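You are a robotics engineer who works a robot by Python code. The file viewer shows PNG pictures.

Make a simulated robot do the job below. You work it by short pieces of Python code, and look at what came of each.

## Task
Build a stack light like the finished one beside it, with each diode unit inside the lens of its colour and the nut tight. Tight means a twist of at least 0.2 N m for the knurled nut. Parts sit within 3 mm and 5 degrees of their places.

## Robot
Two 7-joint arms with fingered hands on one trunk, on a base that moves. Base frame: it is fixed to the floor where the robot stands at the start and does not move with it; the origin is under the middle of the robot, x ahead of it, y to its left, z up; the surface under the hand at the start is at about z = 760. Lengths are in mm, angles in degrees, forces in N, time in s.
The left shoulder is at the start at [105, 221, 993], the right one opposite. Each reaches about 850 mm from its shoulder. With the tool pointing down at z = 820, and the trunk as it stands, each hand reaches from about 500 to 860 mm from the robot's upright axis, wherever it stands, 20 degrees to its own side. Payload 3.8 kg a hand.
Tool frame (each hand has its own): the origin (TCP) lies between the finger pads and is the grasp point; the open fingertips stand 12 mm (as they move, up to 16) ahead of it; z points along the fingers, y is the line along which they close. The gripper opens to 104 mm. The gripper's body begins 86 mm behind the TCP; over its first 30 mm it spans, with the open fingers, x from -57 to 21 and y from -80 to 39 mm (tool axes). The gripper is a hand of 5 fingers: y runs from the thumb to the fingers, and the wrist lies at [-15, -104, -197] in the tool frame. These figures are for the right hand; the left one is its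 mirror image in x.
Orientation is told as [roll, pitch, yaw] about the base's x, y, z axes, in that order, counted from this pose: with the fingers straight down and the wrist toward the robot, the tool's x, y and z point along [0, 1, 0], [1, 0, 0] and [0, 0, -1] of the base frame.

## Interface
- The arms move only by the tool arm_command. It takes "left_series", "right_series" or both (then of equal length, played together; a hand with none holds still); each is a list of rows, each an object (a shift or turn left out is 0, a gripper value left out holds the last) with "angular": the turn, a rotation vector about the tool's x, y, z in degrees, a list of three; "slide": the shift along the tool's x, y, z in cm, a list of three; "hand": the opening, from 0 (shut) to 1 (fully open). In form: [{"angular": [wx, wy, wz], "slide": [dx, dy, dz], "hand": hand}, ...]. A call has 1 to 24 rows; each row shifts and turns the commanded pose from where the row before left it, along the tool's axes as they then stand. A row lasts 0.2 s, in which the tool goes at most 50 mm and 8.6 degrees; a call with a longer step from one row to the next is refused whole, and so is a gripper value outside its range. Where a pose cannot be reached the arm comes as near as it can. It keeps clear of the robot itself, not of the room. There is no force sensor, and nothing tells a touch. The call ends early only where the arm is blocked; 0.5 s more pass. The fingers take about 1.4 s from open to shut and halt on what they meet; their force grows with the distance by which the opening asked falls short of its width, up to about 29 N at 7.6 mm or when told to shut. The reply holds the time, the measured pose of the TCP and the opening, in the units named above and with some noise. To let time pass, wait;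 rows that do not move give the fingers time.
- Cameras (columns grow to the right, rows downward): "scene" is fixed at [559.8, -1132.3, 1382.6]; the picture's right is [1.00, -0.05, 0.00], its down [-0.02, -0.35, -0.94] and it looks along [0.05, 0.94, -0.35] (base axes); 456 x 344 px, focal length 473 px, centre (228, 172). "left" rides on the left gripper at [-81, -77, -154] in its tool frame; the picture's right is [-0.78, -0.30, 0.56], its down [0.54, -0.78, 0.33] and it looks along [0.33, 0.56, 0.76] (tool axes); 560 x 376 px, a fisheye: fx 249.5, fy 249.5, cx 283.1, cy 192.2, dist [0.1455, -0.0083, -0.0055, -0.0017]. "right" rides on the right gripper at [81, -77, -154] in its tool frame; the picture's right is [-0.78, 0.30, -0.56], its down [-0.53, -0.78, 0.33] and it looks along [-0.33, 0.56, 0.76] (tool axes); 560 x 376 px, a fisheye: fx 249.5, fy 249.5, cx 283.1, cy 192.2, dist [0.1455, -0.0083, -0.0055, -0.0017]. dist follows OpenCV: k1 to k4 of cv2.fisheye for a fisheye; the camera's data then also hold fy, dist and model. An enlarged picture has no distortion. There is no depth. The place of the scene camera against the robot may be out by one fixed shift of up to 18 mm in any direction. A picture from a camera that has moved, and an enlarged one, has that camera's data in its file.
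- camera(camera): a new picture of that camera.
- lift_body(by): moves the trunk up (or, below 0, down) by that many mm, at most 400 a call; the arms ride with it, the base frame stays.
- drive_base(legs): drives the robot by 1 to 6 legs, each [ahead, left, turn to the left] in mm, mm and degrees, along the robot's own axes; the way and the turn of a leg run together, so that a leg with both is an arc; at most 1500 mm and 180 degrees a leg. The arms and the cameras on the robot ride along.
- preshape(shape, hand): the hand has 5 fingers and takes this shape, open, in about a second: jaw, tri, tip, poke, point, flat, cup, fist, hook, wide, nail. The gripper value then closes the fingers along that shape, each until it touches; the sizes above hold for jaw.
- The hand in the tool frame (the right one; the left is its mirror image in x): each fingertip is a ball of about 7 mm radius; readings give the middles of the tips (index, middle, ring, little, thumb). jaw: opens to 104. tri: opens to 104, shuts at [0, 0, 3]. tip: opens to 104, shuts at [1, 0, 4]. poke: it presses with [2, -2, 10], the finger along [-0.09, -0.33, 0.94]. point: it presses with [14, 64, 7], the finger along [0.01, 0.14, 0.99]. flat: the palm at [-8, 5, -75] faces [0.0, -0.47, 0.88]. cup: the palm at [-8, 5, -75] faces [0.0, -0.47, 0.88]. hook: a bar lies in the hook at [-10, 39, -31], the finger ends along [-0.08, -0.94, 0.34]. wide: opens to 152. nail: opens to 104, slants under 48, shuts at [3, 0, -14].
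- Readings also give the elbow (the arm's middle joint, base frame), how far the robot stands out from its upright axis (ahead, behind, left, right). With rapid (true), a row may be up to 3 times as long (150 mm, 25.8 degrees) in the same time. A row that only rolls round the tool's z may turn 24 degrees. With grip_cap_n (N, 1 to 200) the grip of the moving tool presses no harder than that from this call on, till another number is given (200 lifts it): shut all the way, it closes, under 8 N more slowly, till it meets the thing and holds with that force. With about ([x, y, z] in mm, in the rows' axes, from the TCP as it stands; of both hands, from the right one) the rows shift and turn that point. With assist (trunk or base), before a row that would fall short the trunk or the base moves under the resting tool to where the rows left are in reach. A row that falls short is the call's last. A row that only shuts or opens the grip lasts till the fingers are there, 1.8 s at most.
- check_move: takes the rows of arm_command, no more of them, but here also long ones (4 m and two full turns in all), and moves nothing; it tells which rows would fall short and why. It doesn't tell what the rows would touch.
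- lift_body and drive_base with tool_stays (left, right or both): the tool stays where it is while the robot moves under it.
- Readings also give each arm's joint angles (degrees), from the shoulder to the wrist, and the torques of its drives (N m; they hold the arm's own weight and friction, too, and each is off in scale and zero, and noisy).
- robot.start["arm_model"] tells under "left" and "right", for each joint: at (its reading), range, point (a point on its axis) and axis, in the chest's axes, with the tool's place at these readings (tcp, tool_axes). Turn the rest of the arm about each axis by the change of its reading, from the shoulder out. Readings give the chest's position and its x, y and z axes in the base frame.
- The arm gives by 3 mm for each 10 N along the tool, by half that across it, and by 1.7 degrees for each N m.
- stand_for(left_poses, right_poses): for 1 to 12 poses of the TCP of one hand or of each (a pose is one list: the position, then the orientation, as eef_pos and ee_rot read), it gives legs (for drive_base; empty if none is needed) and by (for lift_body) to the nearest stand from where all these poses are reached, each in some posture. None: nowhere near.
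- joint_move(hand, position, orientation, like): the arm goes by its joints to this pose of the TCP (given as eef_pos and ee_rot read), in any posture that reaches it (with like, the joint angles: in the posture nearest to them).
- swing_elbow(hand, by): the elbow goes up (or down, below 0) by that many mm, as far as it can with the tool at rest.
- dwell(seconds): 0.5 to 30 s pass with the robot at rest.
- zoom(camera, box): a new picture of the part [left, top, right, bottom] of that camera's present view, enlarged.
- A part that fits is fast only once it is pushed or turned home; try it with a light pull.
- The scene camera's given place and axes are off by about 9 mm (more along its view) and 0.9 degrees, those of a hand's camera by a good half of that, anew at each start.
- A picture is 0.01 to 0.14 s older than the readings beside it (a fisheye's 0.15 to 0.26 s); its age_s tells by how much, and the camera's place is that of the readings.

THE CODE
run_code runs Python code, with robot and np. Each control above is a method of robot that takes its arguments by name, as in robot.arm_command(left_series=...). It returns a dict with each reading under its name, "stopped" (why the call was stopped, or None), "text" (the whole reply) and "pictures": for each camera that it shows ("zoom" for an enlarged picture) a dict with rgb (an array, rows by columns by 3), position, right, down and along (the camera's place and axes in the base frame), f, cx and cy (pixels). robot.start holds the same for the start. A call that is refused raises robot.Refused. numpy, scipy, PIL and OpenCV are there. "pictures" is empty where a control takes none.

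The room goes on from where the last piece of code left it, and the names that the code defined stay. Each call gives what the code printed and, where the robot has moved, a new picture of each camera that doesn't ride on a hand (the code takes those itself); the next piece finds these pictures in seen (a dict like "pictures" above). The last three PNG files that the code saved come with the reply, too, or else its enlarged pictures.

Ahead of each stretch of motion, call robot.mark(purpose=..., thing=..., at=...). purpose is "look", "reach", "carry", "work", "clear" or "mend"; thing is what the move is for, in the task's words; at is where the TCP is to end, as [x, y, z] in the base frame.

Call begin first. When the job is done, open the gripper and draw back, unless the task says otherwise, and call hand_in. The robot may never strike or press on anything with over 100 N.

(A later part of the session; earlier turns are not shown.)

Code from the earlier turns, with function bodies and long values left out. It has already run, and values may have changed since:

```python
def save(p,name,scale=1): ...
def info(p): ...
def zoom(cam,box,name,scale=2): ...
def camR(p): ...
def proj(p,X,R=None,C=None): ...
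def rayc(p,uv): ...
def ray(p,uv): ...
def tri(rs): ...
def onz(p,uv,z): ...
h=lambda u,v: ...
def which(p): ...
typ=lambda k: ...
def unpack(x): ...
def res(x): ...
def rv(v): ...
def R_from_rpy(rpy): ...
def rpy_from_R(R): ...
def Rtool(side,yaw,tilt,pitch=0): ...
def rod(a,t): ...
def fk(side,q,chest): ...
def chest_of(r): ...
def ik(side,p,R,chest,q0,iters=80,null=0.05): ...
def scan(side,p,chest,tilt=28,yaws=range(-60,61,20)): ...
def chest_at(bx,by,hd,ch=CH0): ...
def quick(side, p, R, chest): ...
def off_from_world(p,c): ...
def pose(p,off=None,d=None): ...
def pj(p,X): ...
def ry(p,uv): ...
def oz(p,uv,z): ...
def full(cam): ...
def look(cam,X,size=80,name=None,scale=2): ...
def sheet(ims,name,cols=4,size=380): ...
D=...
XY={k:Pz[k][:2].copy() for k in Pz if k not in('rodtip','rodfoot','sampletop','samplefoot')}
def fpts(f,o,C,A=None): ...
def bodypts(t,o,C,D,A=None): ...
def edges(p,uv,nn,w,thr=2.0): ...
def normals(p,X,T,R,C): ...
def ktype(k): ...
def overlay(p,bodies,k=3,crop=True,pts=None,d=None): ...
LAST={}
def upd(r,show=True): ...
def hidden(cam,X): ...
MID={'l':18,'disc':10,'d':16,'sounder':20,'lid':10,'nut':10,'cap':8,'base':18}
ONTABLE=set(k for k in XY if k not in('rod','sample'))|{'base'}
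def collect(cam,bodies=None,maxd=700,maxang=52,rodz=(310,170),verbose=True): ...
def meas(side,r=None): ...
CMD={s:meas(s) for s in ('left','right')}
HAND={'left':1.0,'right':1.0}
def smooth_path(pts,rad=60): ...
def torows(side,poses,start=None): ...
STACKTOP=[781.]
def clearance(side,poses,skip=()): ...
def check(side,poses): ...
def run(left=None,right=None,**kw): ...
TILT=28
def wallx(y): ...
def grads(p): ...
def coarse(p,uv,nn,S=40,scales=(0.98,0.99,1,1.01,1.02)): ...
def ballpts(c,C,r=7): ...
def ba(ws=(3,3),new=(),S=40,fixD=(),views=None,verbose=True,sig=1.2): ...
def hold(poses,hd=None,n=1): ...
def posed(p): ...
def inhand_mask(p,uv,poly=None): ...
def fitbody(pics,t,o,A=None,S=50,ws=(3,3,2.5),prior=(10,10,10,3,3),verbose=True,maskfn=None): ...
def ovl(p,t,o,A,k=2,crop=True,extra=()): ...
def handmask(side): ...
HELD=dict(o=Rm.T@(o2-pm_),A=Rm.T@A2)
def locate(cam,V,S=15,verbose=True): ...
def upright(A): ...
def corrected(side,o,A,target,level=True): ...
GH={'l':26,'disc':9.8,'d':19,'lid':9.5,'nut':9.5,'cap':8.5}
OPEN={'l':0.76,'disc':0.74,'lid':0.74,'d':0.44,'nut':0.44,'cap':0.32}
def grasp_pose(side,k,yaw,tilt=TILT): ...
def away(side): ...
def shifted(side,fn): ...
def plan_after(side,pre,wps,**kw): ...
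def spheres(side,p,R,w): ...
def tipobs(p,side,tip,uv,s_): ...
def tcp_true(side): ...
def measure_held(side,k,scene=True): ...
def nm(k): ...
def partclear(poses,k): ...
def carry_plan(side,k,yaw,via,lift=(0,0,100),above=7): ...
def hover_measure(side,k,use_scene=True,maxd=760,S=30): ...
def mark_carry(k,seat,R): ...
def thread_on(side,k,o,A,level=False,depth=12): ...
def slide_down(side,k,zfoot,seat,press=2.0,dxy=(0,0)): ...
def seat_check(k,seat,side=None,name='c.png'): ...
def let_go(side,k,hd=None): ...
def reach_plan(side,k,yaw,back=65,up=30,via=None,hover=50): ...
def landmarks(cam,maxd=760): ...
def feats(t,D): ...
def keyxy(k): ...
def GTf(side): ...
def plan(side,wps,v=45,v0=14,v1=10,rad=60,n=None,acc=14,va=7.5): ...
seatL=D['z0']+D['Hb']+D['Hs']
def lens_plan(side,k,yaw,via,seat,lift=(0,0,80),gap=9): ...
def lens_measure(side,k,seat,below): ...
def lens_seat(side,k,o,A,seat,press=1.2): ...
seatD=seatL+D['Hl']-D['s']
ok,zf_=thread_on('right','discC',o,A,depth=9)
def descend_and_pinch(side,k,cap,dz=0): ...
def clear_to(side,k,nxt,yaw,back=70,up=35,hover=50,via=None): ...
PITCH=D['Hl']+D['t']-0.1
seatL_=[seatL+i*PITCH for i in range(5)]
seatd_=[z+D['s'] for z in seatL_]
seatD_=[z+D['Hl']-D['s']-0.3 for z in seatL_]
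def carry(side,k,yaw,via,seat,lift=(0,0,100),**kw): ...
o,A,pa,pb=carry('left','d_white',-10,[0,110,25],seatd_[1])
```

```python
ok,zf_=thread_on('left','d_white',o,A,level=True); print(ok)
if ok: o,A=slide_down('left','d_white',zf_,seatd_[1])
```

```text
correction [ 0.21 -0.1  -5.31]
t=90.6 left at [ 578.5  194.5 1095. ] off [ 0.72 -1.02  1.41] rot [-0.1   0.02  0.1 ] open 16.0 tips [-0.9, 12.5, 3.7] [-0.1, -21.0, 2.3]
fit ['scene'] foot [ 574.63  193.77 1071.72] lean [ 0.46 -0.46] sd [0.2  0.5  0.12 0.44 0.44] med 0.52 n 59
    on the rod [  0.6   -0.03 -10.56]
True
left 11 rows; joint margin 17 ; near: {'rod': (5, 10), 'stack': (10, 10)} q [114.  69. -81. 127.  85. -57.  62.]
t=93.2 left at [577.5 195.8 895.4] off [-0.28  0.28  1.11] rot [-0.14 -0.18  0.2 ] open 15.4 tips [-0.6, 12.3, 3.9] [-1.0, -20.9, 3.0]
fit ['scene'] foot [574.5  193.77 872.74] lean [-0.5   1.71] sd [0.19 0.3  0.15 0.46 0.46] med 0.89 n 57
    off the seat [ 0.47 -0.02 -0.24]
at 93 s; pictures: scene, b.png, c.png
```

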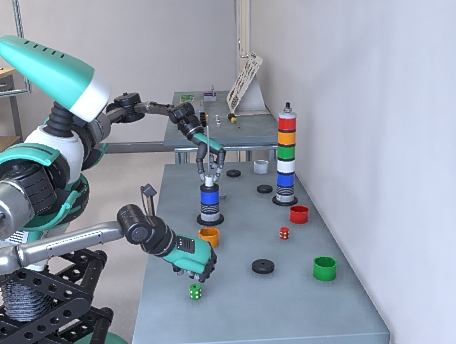

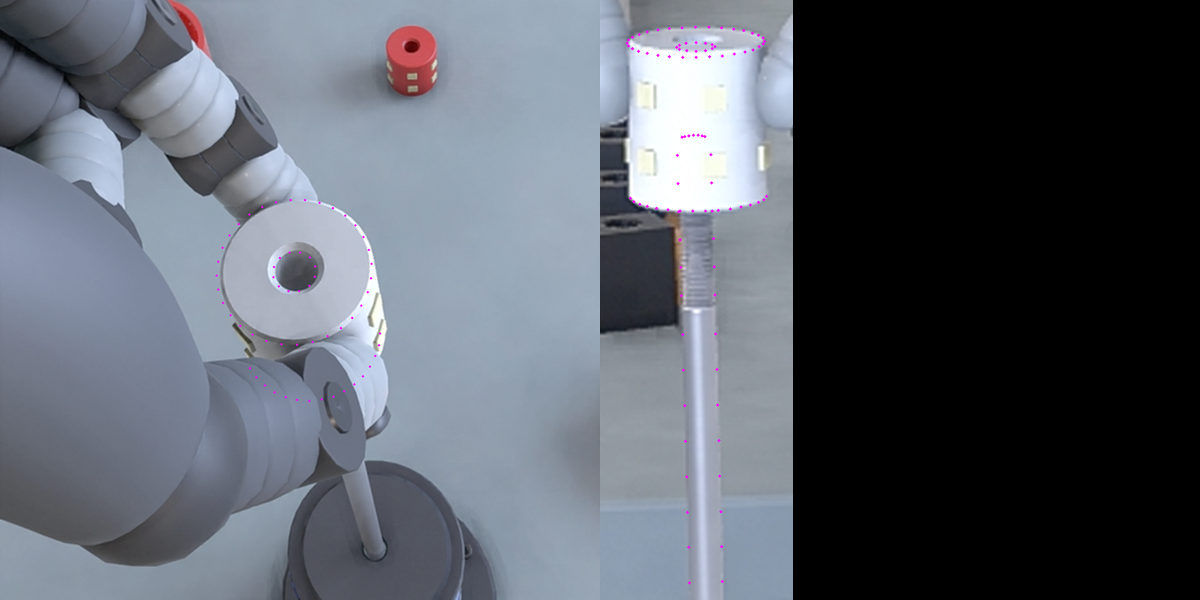

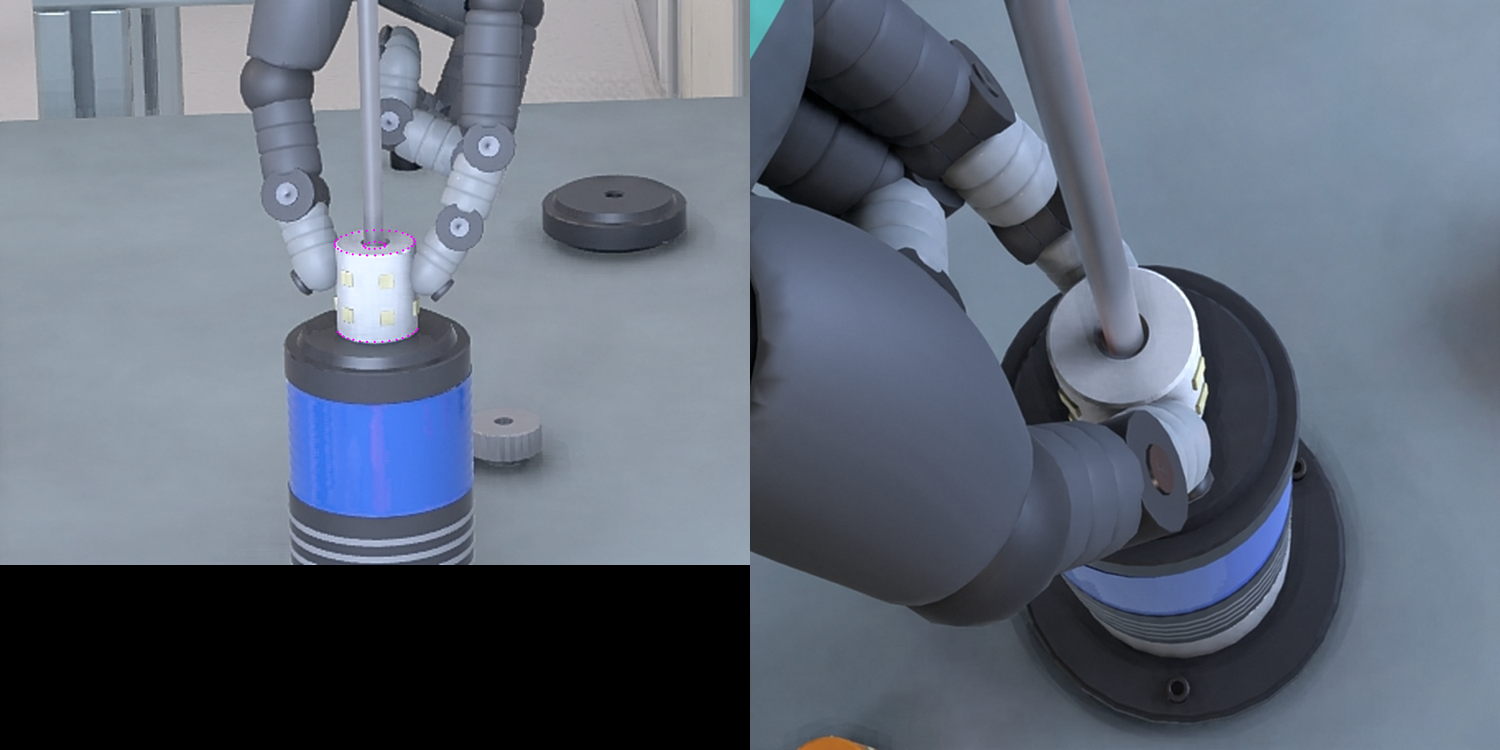

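```python
def reach_and_pinch(side,prev,k,yaw,cap=8,after=None,**kw):
    p,R=CMD[side]; keep=HAND[side]; HAND[side]=OPEN[typ(prev)]; poses,g=reach_plan(side,k,yaw,**kw); HAND[side]=keep
    w=clearance(side,poses); rr=robot.check_move(**{side+'_series':torows(side,poses+[(g,poses[-1][1],poses[-1][2])])}); print(rr['text'].split('\n')[0])
    assert min(v[0] for v in w.values())>3 and rr['text'].startswith('every row')
    let_go(side,prev); robot.mark(purpose='reach',thing=nm(k),at=g.round(1).tolist()); run(**{side:poses})
    if after: after()
    descend_and_pinch(side,k,cap); return measure_held(side,k)
o,A=reach_and_pinch('left','d_white','l_white',40,after=lambda:seat_check('d_white',seatd_[1]))
```

```text
left 15 rows; joint margin 18 ; near: {'rod': (18, 0), 'stack': (17, 0), 'l_white': (34, 13)} q [104.  68. -81.  63.  83. -48.  46.]
every row is in reach
t=95.0 left at [578.9 195.7 896.1] off [1.12 0.18 1.81] rot [-0.18  0.14  0.2 ] open 43.8 tips [0.5, 29.9, 3.8] [0.2, -31.9, 3.2]
t=98.2 left at [781.8 618.3 840.3] off [-0.27 -0.51  1.57] rot [ 0.06 -0.08 -0.2 ] open 81.5 tips [0.4, 46.3, 4.3] [1.0, -48.5, 3.3]
fit ['scene'] foot [574.28 193.76 872.96] lean [0.34 1.42] sd [0.19 0.3  0.15 0.45 0.43] med 0.77 n 56
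    off the seat [ 0.25 -0.03 -0.02]
locate left ['l_white'] [-0.61  0.53  0.28  0.02  0.01  0.01] sd [0.27 0.24 0.41] med 0.69
seen at [0.14 0.02]
arm offset [ 0.36 -0.04  0.89]
move [ -0.26   0.03 -50.27]
left 5 rows; joint margin 52 ; near: {} q [105.  68. -91.  63.  87. -40.  47.]
t=102.1 left at [781.1 617.8 788.8] off [-0.72 -1.04  0.34] rot [ 0.12 -0.29 -0.  ] open 49.4 tips [0.1, 30.0, 3.5] [0.4, -36.3, 3.0]
fit ['left'] foot [783.08 615.4  759.5 ] lean [-0.12 -0.03] sd [0.26 0.09 0.26 0.16 0.31] med 0.48 n 61
grip point in the tool [-1.45 -2.39  4.28] moved by [ 0.75 -0.78]
at 102 s; pictures: scene, c.png, a.png
```

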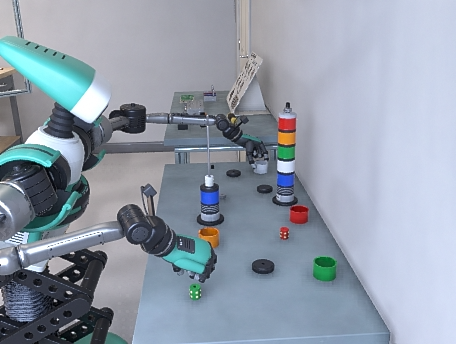

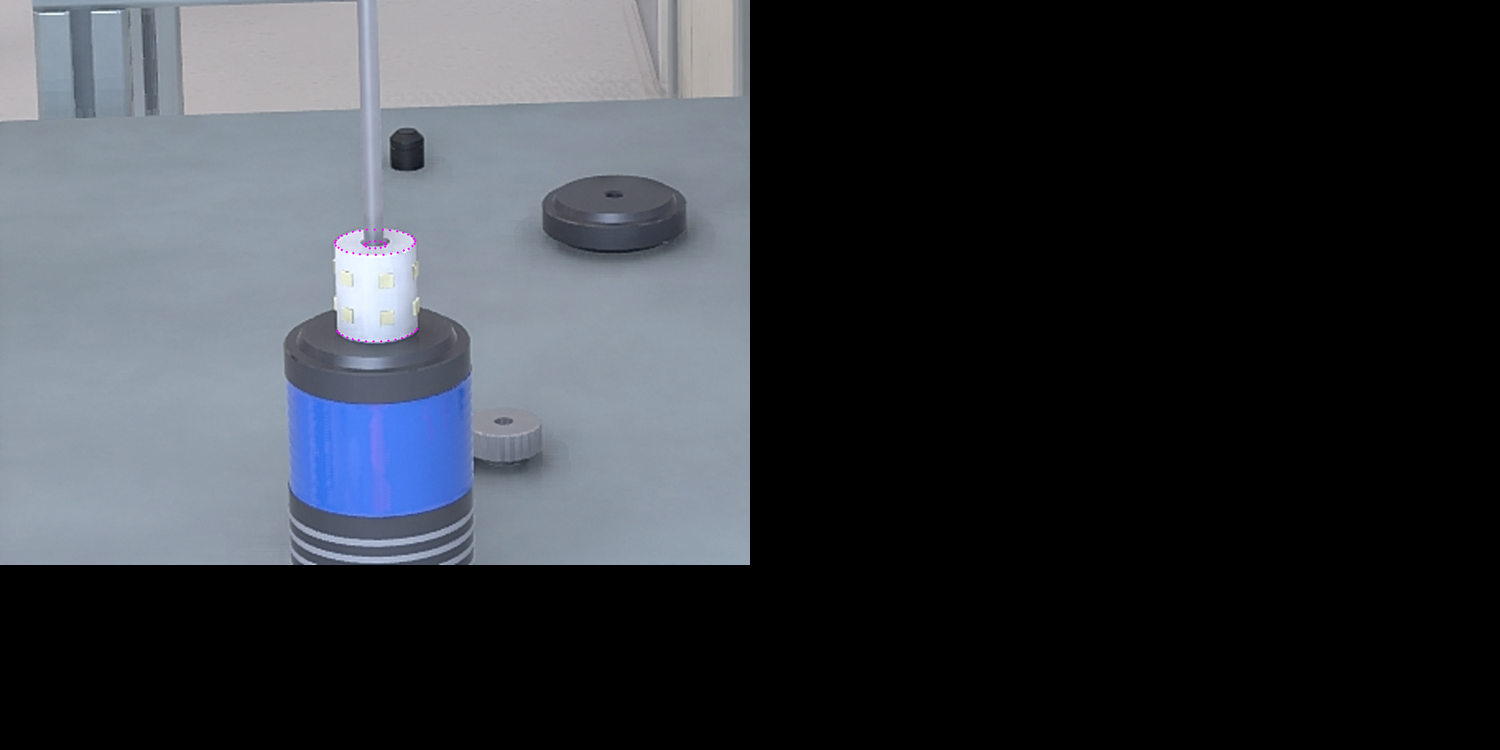

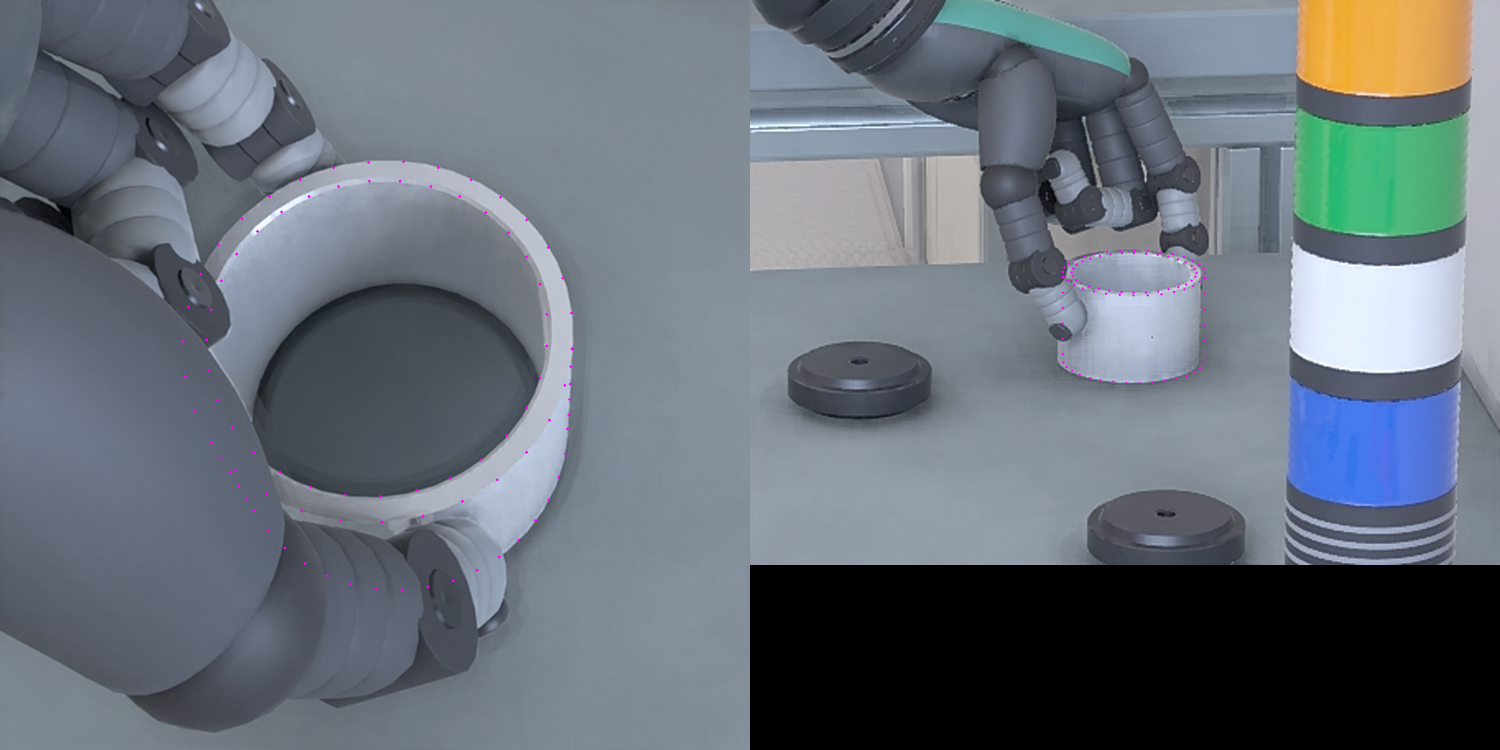

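```python
def lens_carry(side,k,yaw,via,i,**kw):
    poses=lens_plan(side,k,yaw,via,seatL_[i],**kw); w=clearance(side,poses); pc_=partclear(poses,k); pc_.pop('rod',None)
    rr=robot.check_move(**{side+'_series':torows(side,poses[:24])}); print(rr['text'].split('\n')[0])
    assert min(v[0] for j,v in w.items() if j!='table')>2 and min(list(pc_.values())+[99])>5 and len(poses)<=24 and rr['text'].startswith('every row')
    mark_carry(k,seatL_[i],poses[-1][1]); run(**{side:poses}); return lens_measure(side,k,seatL_[i],('disc',seatD_[i-1]))
o,A=lens_carry('left','l_white',-10,[45,100,0],1)
```

```text
22 rows; near the tip: [[22.0, 49.0, 33.0], [9.0, 20.0, 33.0], [2.0, 5.0, 22.0], [0.0, 0.0, -2.0]]
left 23 rows; joint margin 17 ; near: {'table': (36, 0), 'rod': (6, 22), 'stack': (24, 21)} q [106.  69. -72. 127.  84. -60.  62.]
part near {'rod': 0.0}
every row is in reach
t=106.9 left at [577.6 194.8 908.2] off [ 0.52 -1.75  0.2 ] rot [-0.06  0.21  0.  ] open 49.0 tips [0.6, 29.1, 3.9] [0.8, -35.9, 3.0]
locate left ['d_green', 'd_orange', 'd_red', 'discD', 'l_green', 'l_orange', 'l_red', 'lid', 'sample'] [ 0.94  0.96  6.24  0.03 -0.09  0.01] sd [0.1  0.09 0.08] med 0.47
fit ['left'] foot [574.03 194.03 885.16] lean [ 0.13 -0.19] sd [0.24 0.24 0.32 0.35 0.24] med 0.43 n 61
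fit ['left', 'scene'] foot [574.6  193.71 881.56] lean [ 0.01 -1.02] sd [0.1  0.11 0.06 0.16 0.15] med 0.88 n 131
    off the seat: hand camera [-0.    0.24 15.27] both [ 0.57 -0.09 11.67]
at 107 s; pictures: scene, a.png
```

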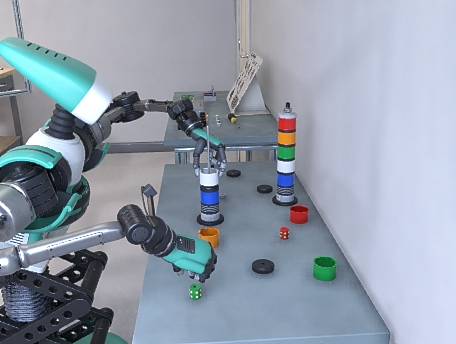

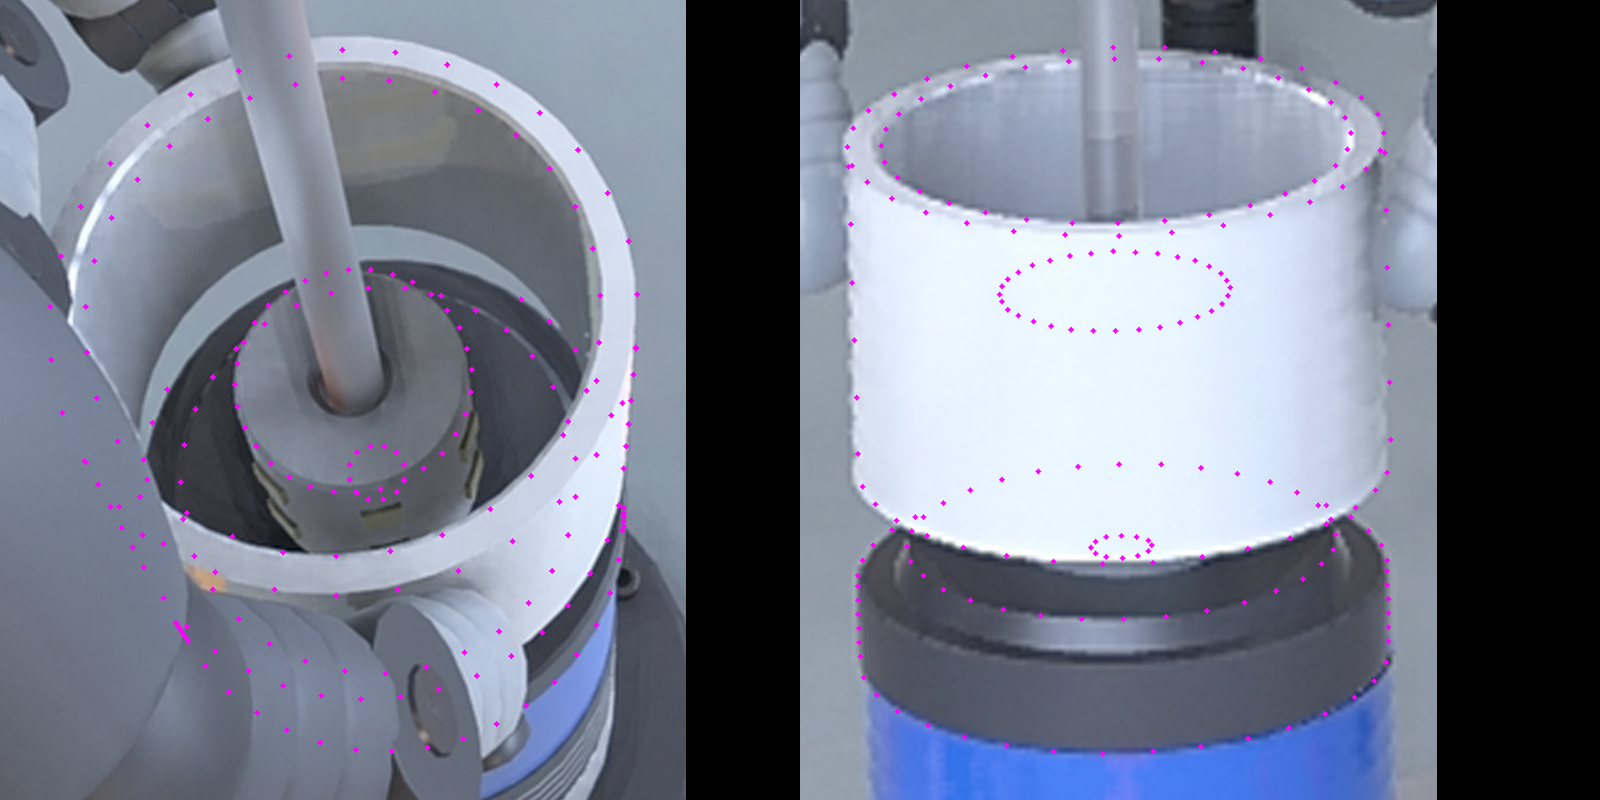

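```python
p,R=CMD['left']; zc_=(p+R@HELD['o'])[2]; print(zc_-seatL_[1])
o_=np.r_[XY['rod']+[0.2,0.0],zc_+0.5]
o,A=lens_seat('left','l_white',o_,np.eye(3),seatL_[1])
```

```text
9.0
correction [-0.2  0.  -3.5]
t=108.0 left at [578.  196.5 898.6] off [ 1.12 -0.05  1.3 ] rot [-0.06  0.21  0.1 ] open 49.0 tips [0.6, 29.1, 3.9] [0.8, -35.9, 3.0]
fit ['scene'] foot [575.24 193.81 870.88] lean [ 0.1  -0.82] sd [0.1  0.3  0.13 0.17 0.16] med 0.48 n 85
    off the seat [1.21 0.02 0.98]
at 108 s; pictures: scene, c.png
```

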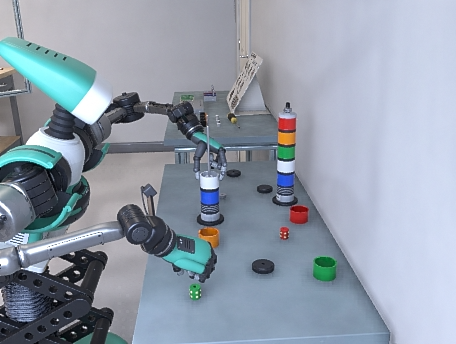

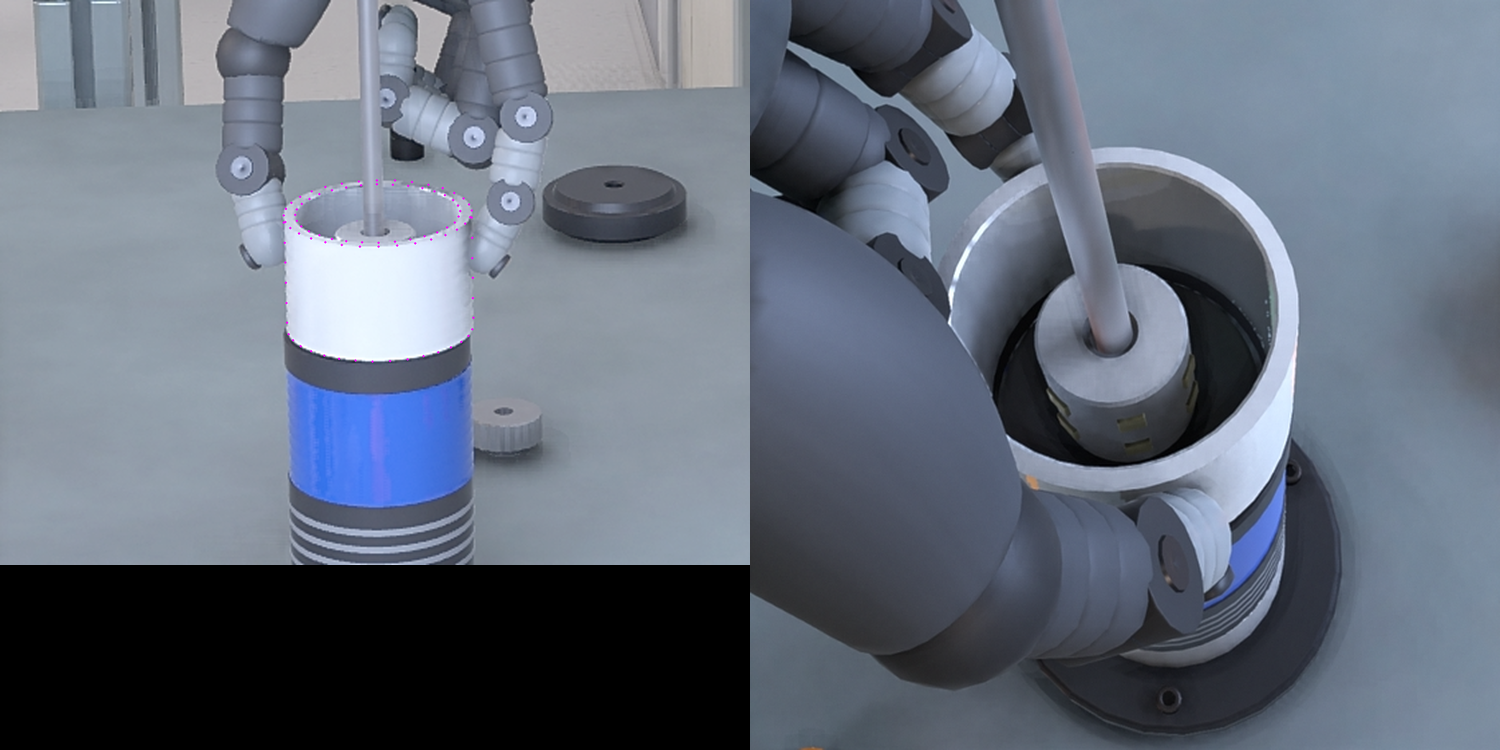

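```python
p,R=CMD['left']; run(left=[(p+[-0.9,0,-1.0],R,0.0)])
o,A=seat_check('l_white',seatL_[1],'left')
```

```text
t=108.5 left at [576.8 195.  898.8] off [ 0.82 -1.55  2.5 ] rot [-0.06  0.21  0.1 ] open 49.0 tips [0.6, 29.1, 3.9] [0.8, -35.9, 3.0]
fit ['scene'] foot [574.57 193.82 869.51] lean [-0.07 -0.16] sd [0.1  0.3  0.14 0.2  0.16] med 0.65 n 84
    off the seat [ 0.54  0.02 -0.38]
at 109 s; pictures: scene, c.png
```

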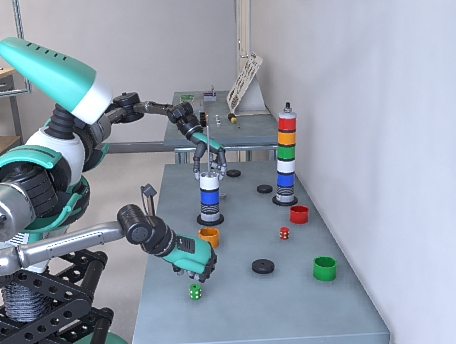

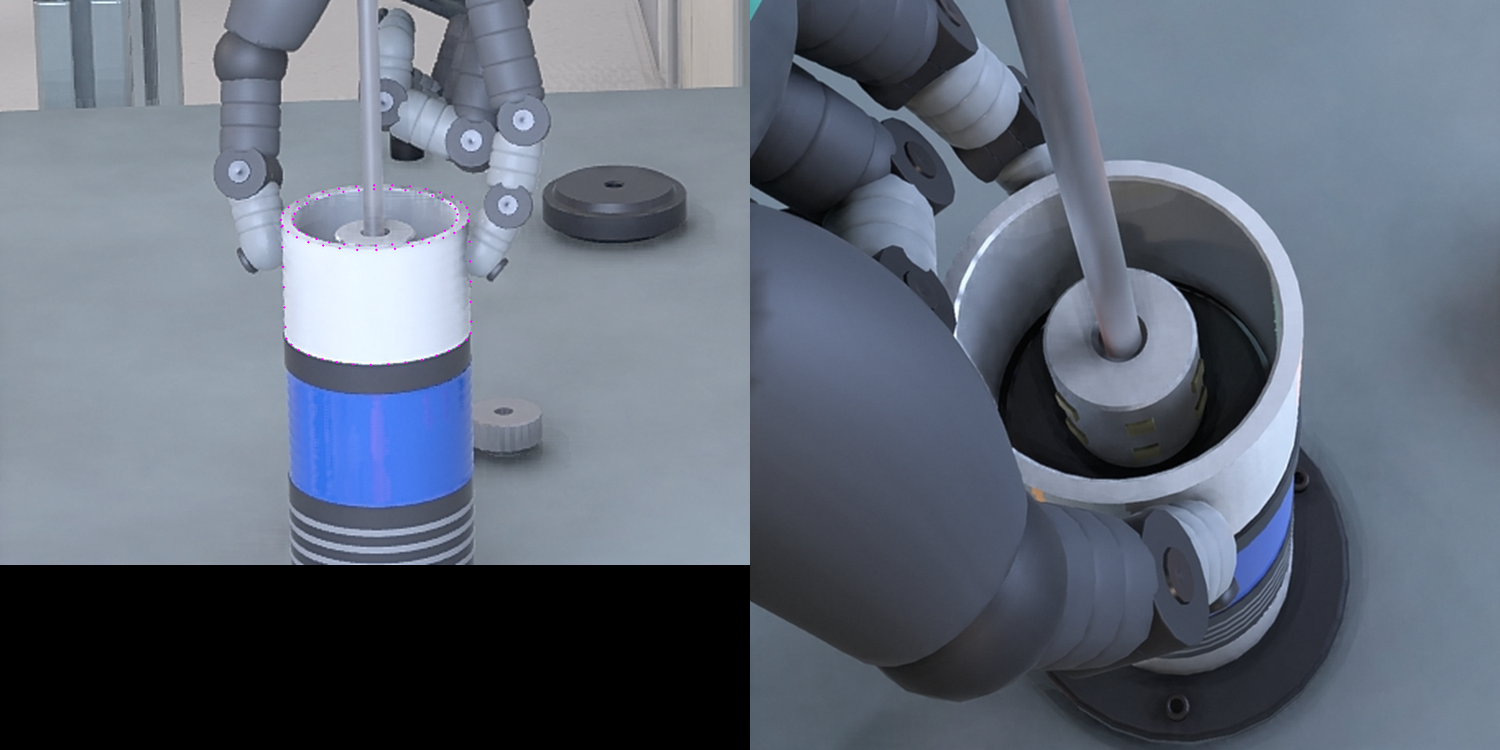

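```python
STACKTOP[0]=seatL_[1]+D['Hl']
o,A=reach_and_pinch('left','l_white','discA',20,after=lambda:seat_check('l_white',seatL_[1]),back=75)
```

```text
left 14 rows; joint margin 16 ; near: {'rod': (29, 0), 'stack': (9, 0), 'discA': (38, 12)} q [105.  89. -86.  87. 103. -46.  23.]
every row is in reach
t=110.3 left at [576.6 194.8 898.7] off [ 0.62 -1.75  2.4 ] rot [0.05 0.3  0.1 ] open 79.8 tips [0.3, 46.0, 4.6] [-0.8, -47.7, 2.6]
t=113.3 left at [672.  582.3 823.3] off [-1.    0.6   0.77] rot [-0.26  0.12  0.  ] open 77.2 tips [0.0, 44.4, 4.1] [-0.4, -46.7, 2.4]
fit ['scene'] foot [574.12 193.82 869.12] lean [-0.11 -0.16] sd [0.1  0.3  0.13 0.17 0.16] med 0.51 n 87
    off the seat [ 0.09  0.02 -0.77]
locate left ['cap', 'discB', 'discA'] [ 0.41 -0.33  2.83 -0.05 -0.07 -0.08] sd [0.21 0.21 0.17] med 0.42
seen at [0.06 0.  ]
arm offset [-0.89  0.34  3.3 ]
move [  0.62  -0.24 -50.99]
left 5 rows; joint margin 56 ; near: {} q [101.  88. -90.  86. 105. -38.  20.]
t=116.8 left at [673.5 581.7 772.7] off [-0.12  0.24  1.16] rot [-0.26  0.12  0.  ] open 50.1 tips [-0.1, 33.1, 4.1] [0.6, -33.4, 2.7]
fit ['left'] foot [674.89 579.58 759.45] lean [ 0.59 -0.03] sd [0.2  0.09 0.29 0.39 0.36] med 0.32 n 52
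grip point in the tool [-0.14  0.32  3.69] moved by [2.55 0.44]
at 117 s; pictures: scene, c.png, a.png
```

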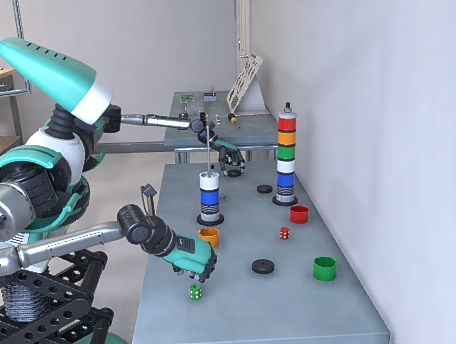

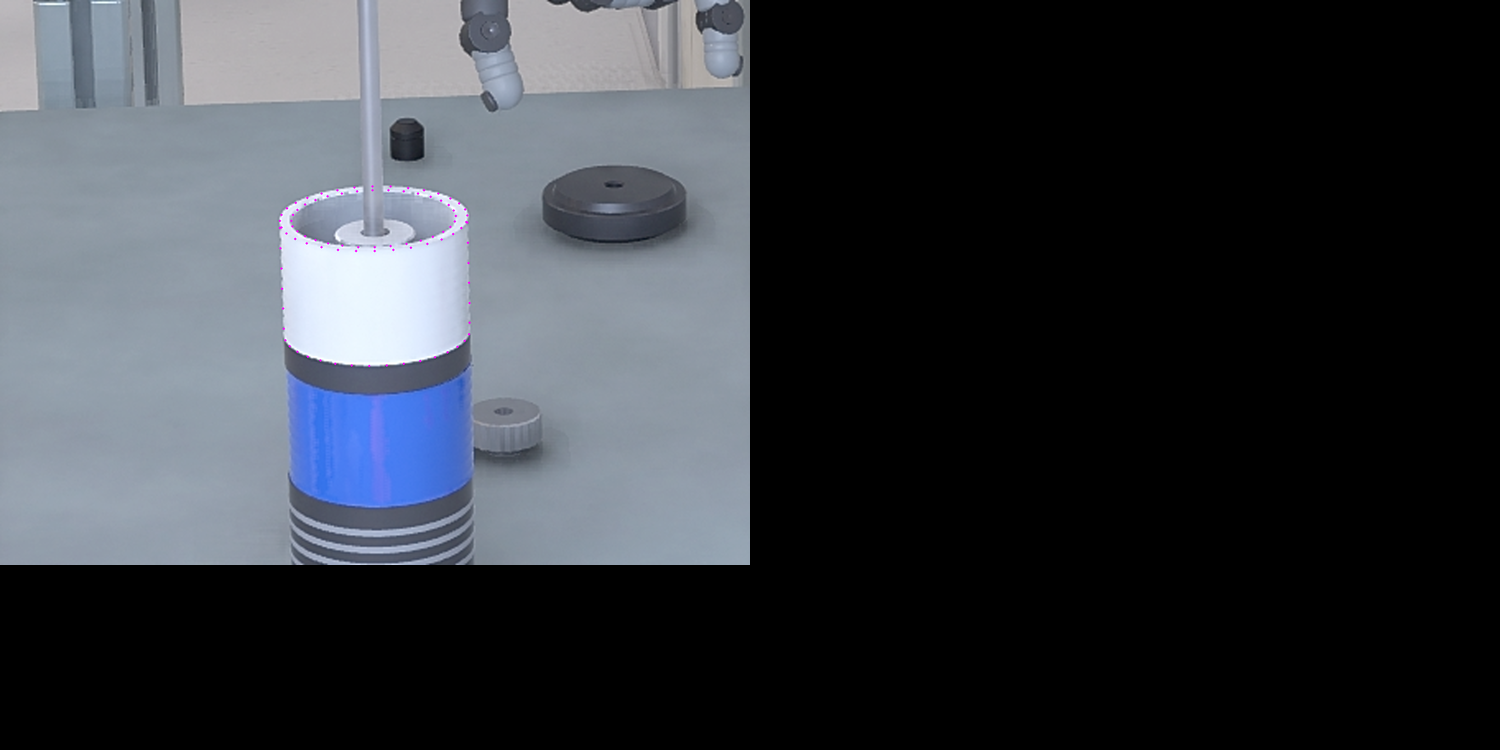

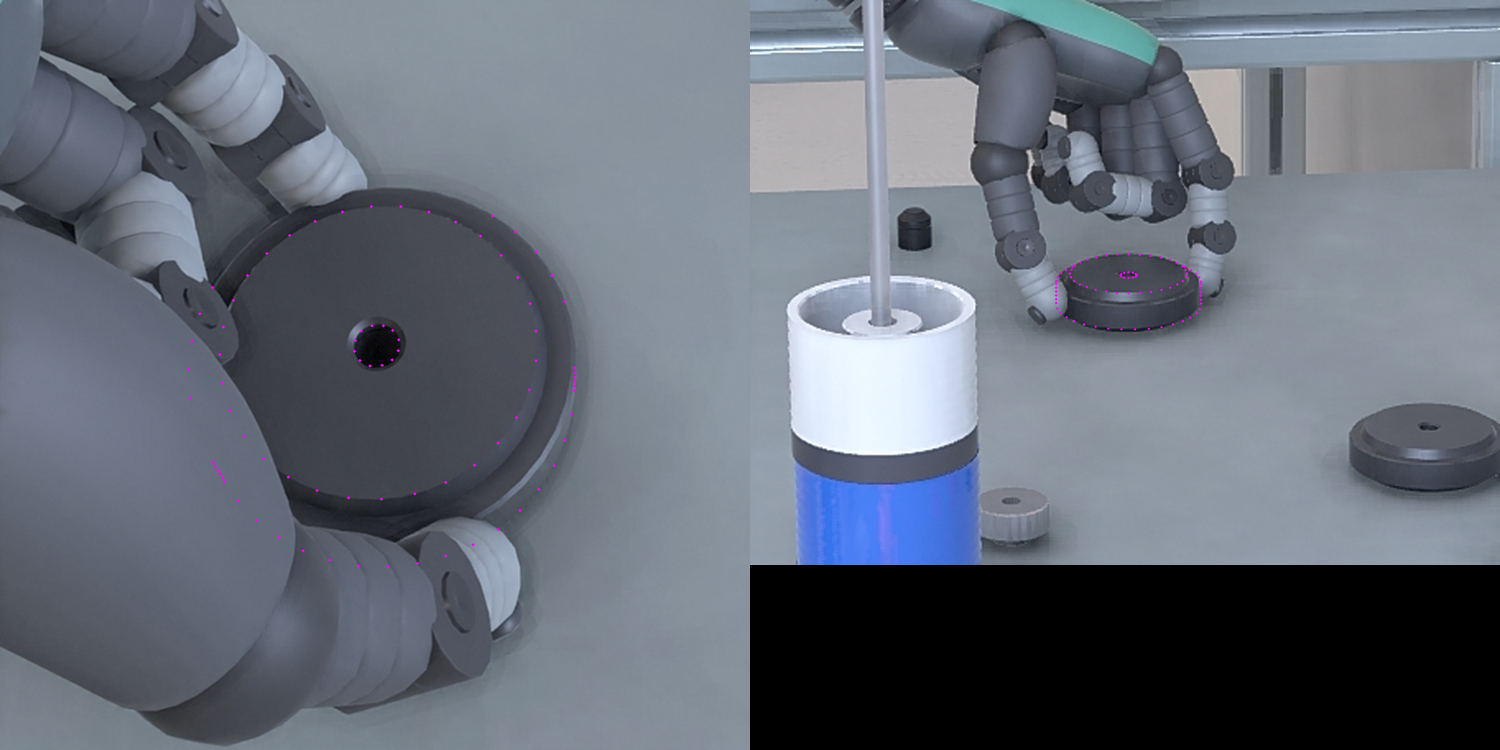

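```python
o,A,pa,pb=carry('left','discA',-10,[30,110,28],seatD_[1])
```

```text
left 18 rows; joint margin 29 ; near: {'table': (15, 0), 'rod': (14, 17)} q [128.  54. -62. 107. 101. -83.  60.]
part near {'rod': 7.0}
t=120.5 left at [ 574.2  194.9 1103.4] off [ 0.2  -0.75  1.13] rot [0.03 0.2  0.2 ] open 49.8 tips [-0.1, 33.1, 4.1] [0.6, -33.4, 2.7]
locate left ['d_green', 'd_orange', 'd_red', 'discD', 'l_green', 'l_orange', 'lid', 'nut'] [ 0.04  1.76 -0.34  0.09 -0.01  0.11] sd [0.25 0.26 0.16] med 0.37
fit ['left'] foot [ 575.45  194.59 1090.15] lean [ 0.23 -0.37] sd [0.2  0.13 0.34 0.42 0.37] med 0.27 n 55
fit ['left', 'scene'] foot [ 575.59  194.5  1090.14] lean [-0.09  0.01] sd [0.06 0.06 0.05 0.15 0.17] med 0.63 n 127
    off the rod: hand camera [1.42 0.8  7.87] both [1.56 0.7  7.86]
at 121 s; pictures: scene, a.png
```

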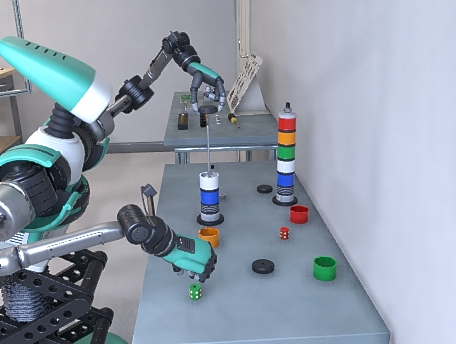

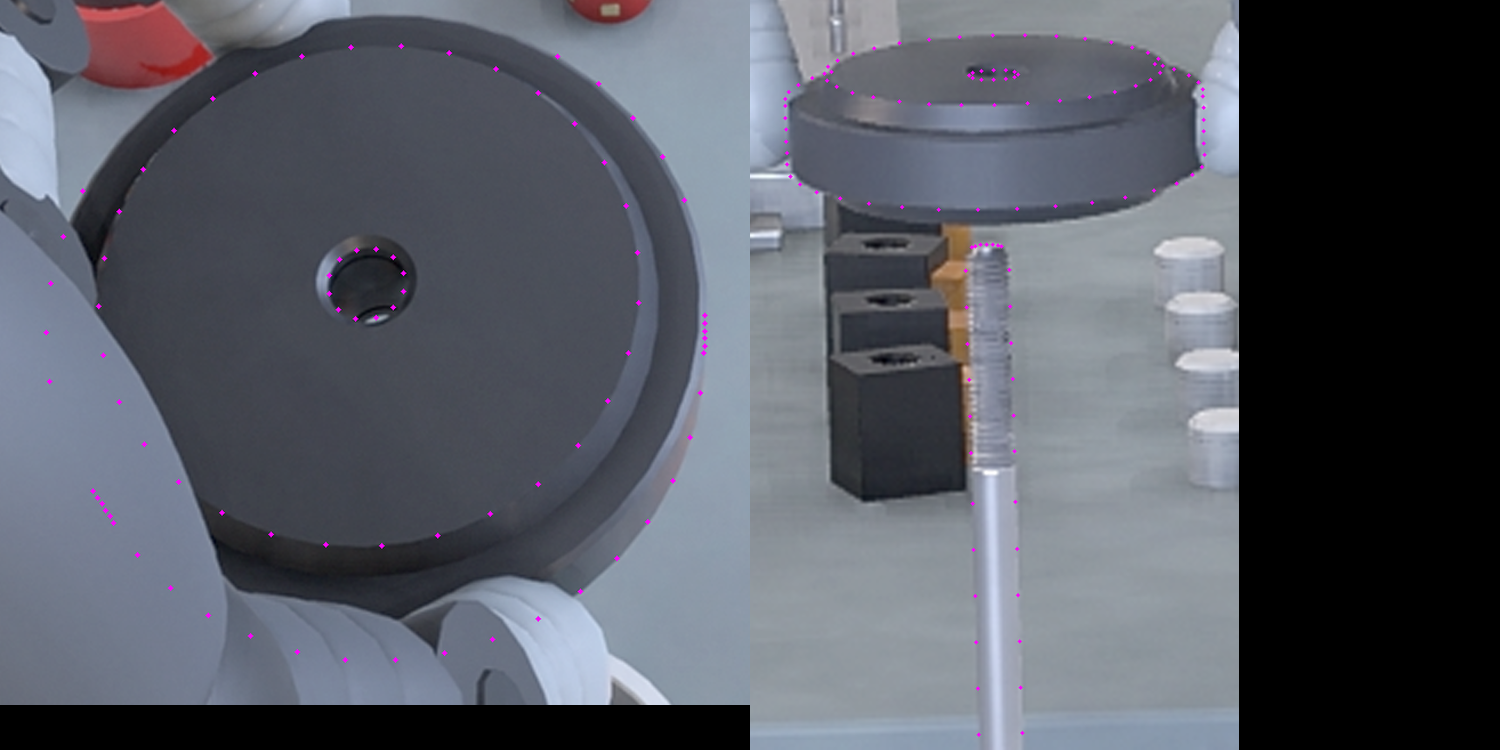

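```python
ok,zf_=thread_on('left','discA',o,A,depth=9); print(ok)
if ok: o,A=slide_down('left','discA',zf_,seatD_[1]-0.5,dxy=(-0.3,0))
```

```text
correction [-1.56 -0.7  -4.86]
t=122.0 left at [ 571.7  194.8 1086.7] off [-0.74 -0.14  1.29] rot [0.02 0.1  0.2 ] open 49.8 tips [-0.1, 33.1, 4.1] [0.6, -33.4, 2.7]
fit ['scene'] foot [ 573.86  193.86 1073.73] lean [-0.26  0.06] sd [0.09 0.5  0.12 0.15 0.17] med 0.46 n 77
    on the rod [-0.17  0.07 -8.55]
True
left 11 rows; joint margin 16 ; near: {'rod': (6, 7), 'stack': (-5, 10)} q [111.  69. -76. 128.  85. -59.  62.]
t=124.5 left at [573.5 193.8 913.9] off [ 1.36 -1.14  1.67] rot [-0.12 -0.08  0.2 ] open 49.5 tips [-0.2, 32.3, 3.8] [-1.0, -32.3, 2.7]
fit ['scene'] foot [574.22 193.77 902.29] lean [0.05 0.02] sd [0.09 0.3  0.12 0.18 0.2 ] med 0.55 n 76
    off the seat [ 0.18 -0.02  0.19]
at 125 s; pictures: scene, b.png, c.png
```

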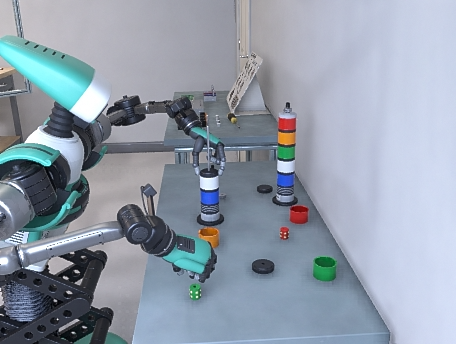

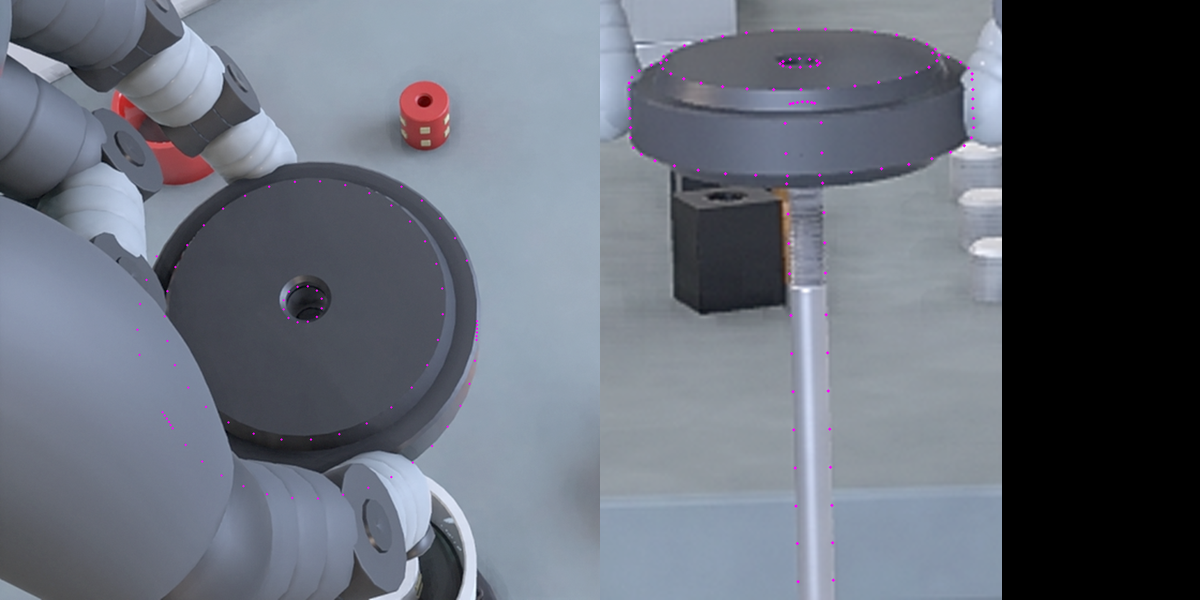

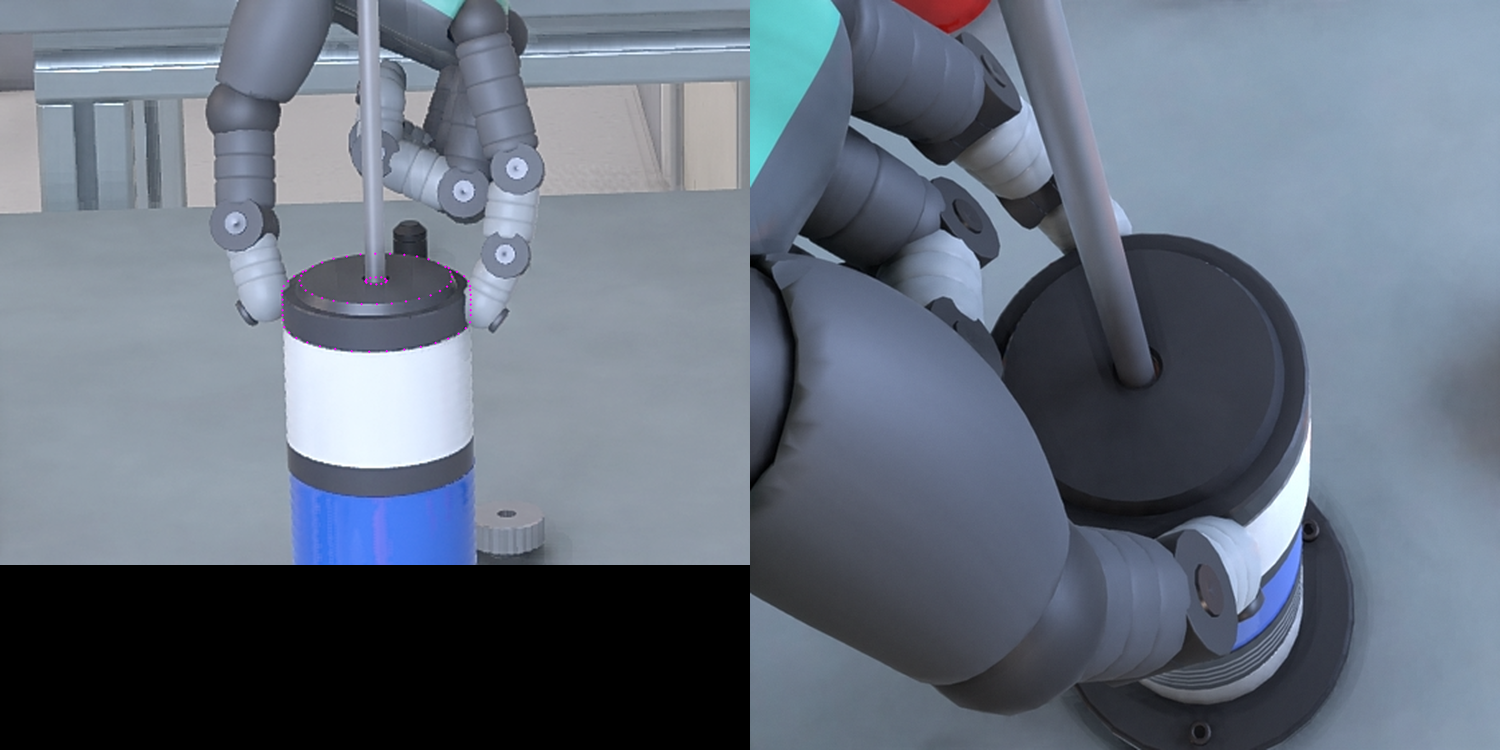

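```python
STACKTOP[0]=seatD_[1]+16
def park(side,k,pos,yaw,hd_end,back=70,up=30,tilt=TILT):
    p,R=CMD[side]; hd=OPEN[typ(k)]
    poses=plan_after(side,[(p,R,hd)],[(p+away(side)*back+[0,0,up],R,hd),(np.array(pos,float),Rtool(side,yaw,tilt),hd_end)],rad=60,v1=10); w=clearance(side,poses)
    assert min(v[0] for v in w.values())>3
    robot.mark(purpose='clear',thing=nm(k),at=list(map(float,pos))); return run(**{side:poses})
park('left','discA',[570,375,900],-20,OPEN['d'],up=10)
seat_check('discA',seatD_[1])
CMD['right']=(CMD['right'][0]+[-0.4,-1.3,0.3],CMD['right'][1]); CMD['left']=(CMD['left'][0]+[0.1,0,1.0],CMD['left'][1])
r=descend_and_pinch('right','d_green',8)
o,A=measure_held('right','d_green')
```

```text
left 8 rows; joint margin 16 ; near: {'rod': (14, 0), 'stack': (6, 0)} q [108.  90. -77. 113. 117. -61.   9.]
t=128.5 left at [570.9 374.1 900.4] off [ 0.9 -0.9  0.4] rot [-0.26 -0.12  0.4 ] open 46.7 tips [0.2, 29.9, 3.8] [0.1, -31.4, 3.5]
fit ['scene'] foot [574.24 193.82 902.34] lean [ 0.04 -0.03] sd [0.08 0.3  0.12 0.18 0.2 ] med 0.58 n 79
    off the seat [ 0.21  0.02 -0.26]
locate right ['discD', 'l_orange', 'lid', 'd_green'] [ 0.43 -0.02  0.99  0.02  0.01  0.11] sd [0.13 0.19 0.2 ] med 0.56
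seen at [-0.07 -0.01]
arm offset [ 1.06 -0.52 -0.96]
move [ -0.34   1.67 -50.01]
right 5 rows; joint margin 13 ; near: {} q [ 113.  108. -101.  130.  -86.   40. -152.]
t=132.0 right at [ 529.8 -206.9  780.4] off [ 0.01 -2.04 -1.61] rot [-0.1  0.  -0. ] open 19.7 tips [0.4, 15.9, 3.2] [0.1, -17.7, 3.4]
fit ['right'] foot [ 530.06 -202.61  760.24] lean [-0.33 -0.02] sd [0.27 0.15 0.29 0.31 0.38] med 0.49 n 47
grip point in the tool [0.23 0.16 3.02] moved by [-0.47  0.44]
at 132 s; pictures: scene, c.png, a.png
```

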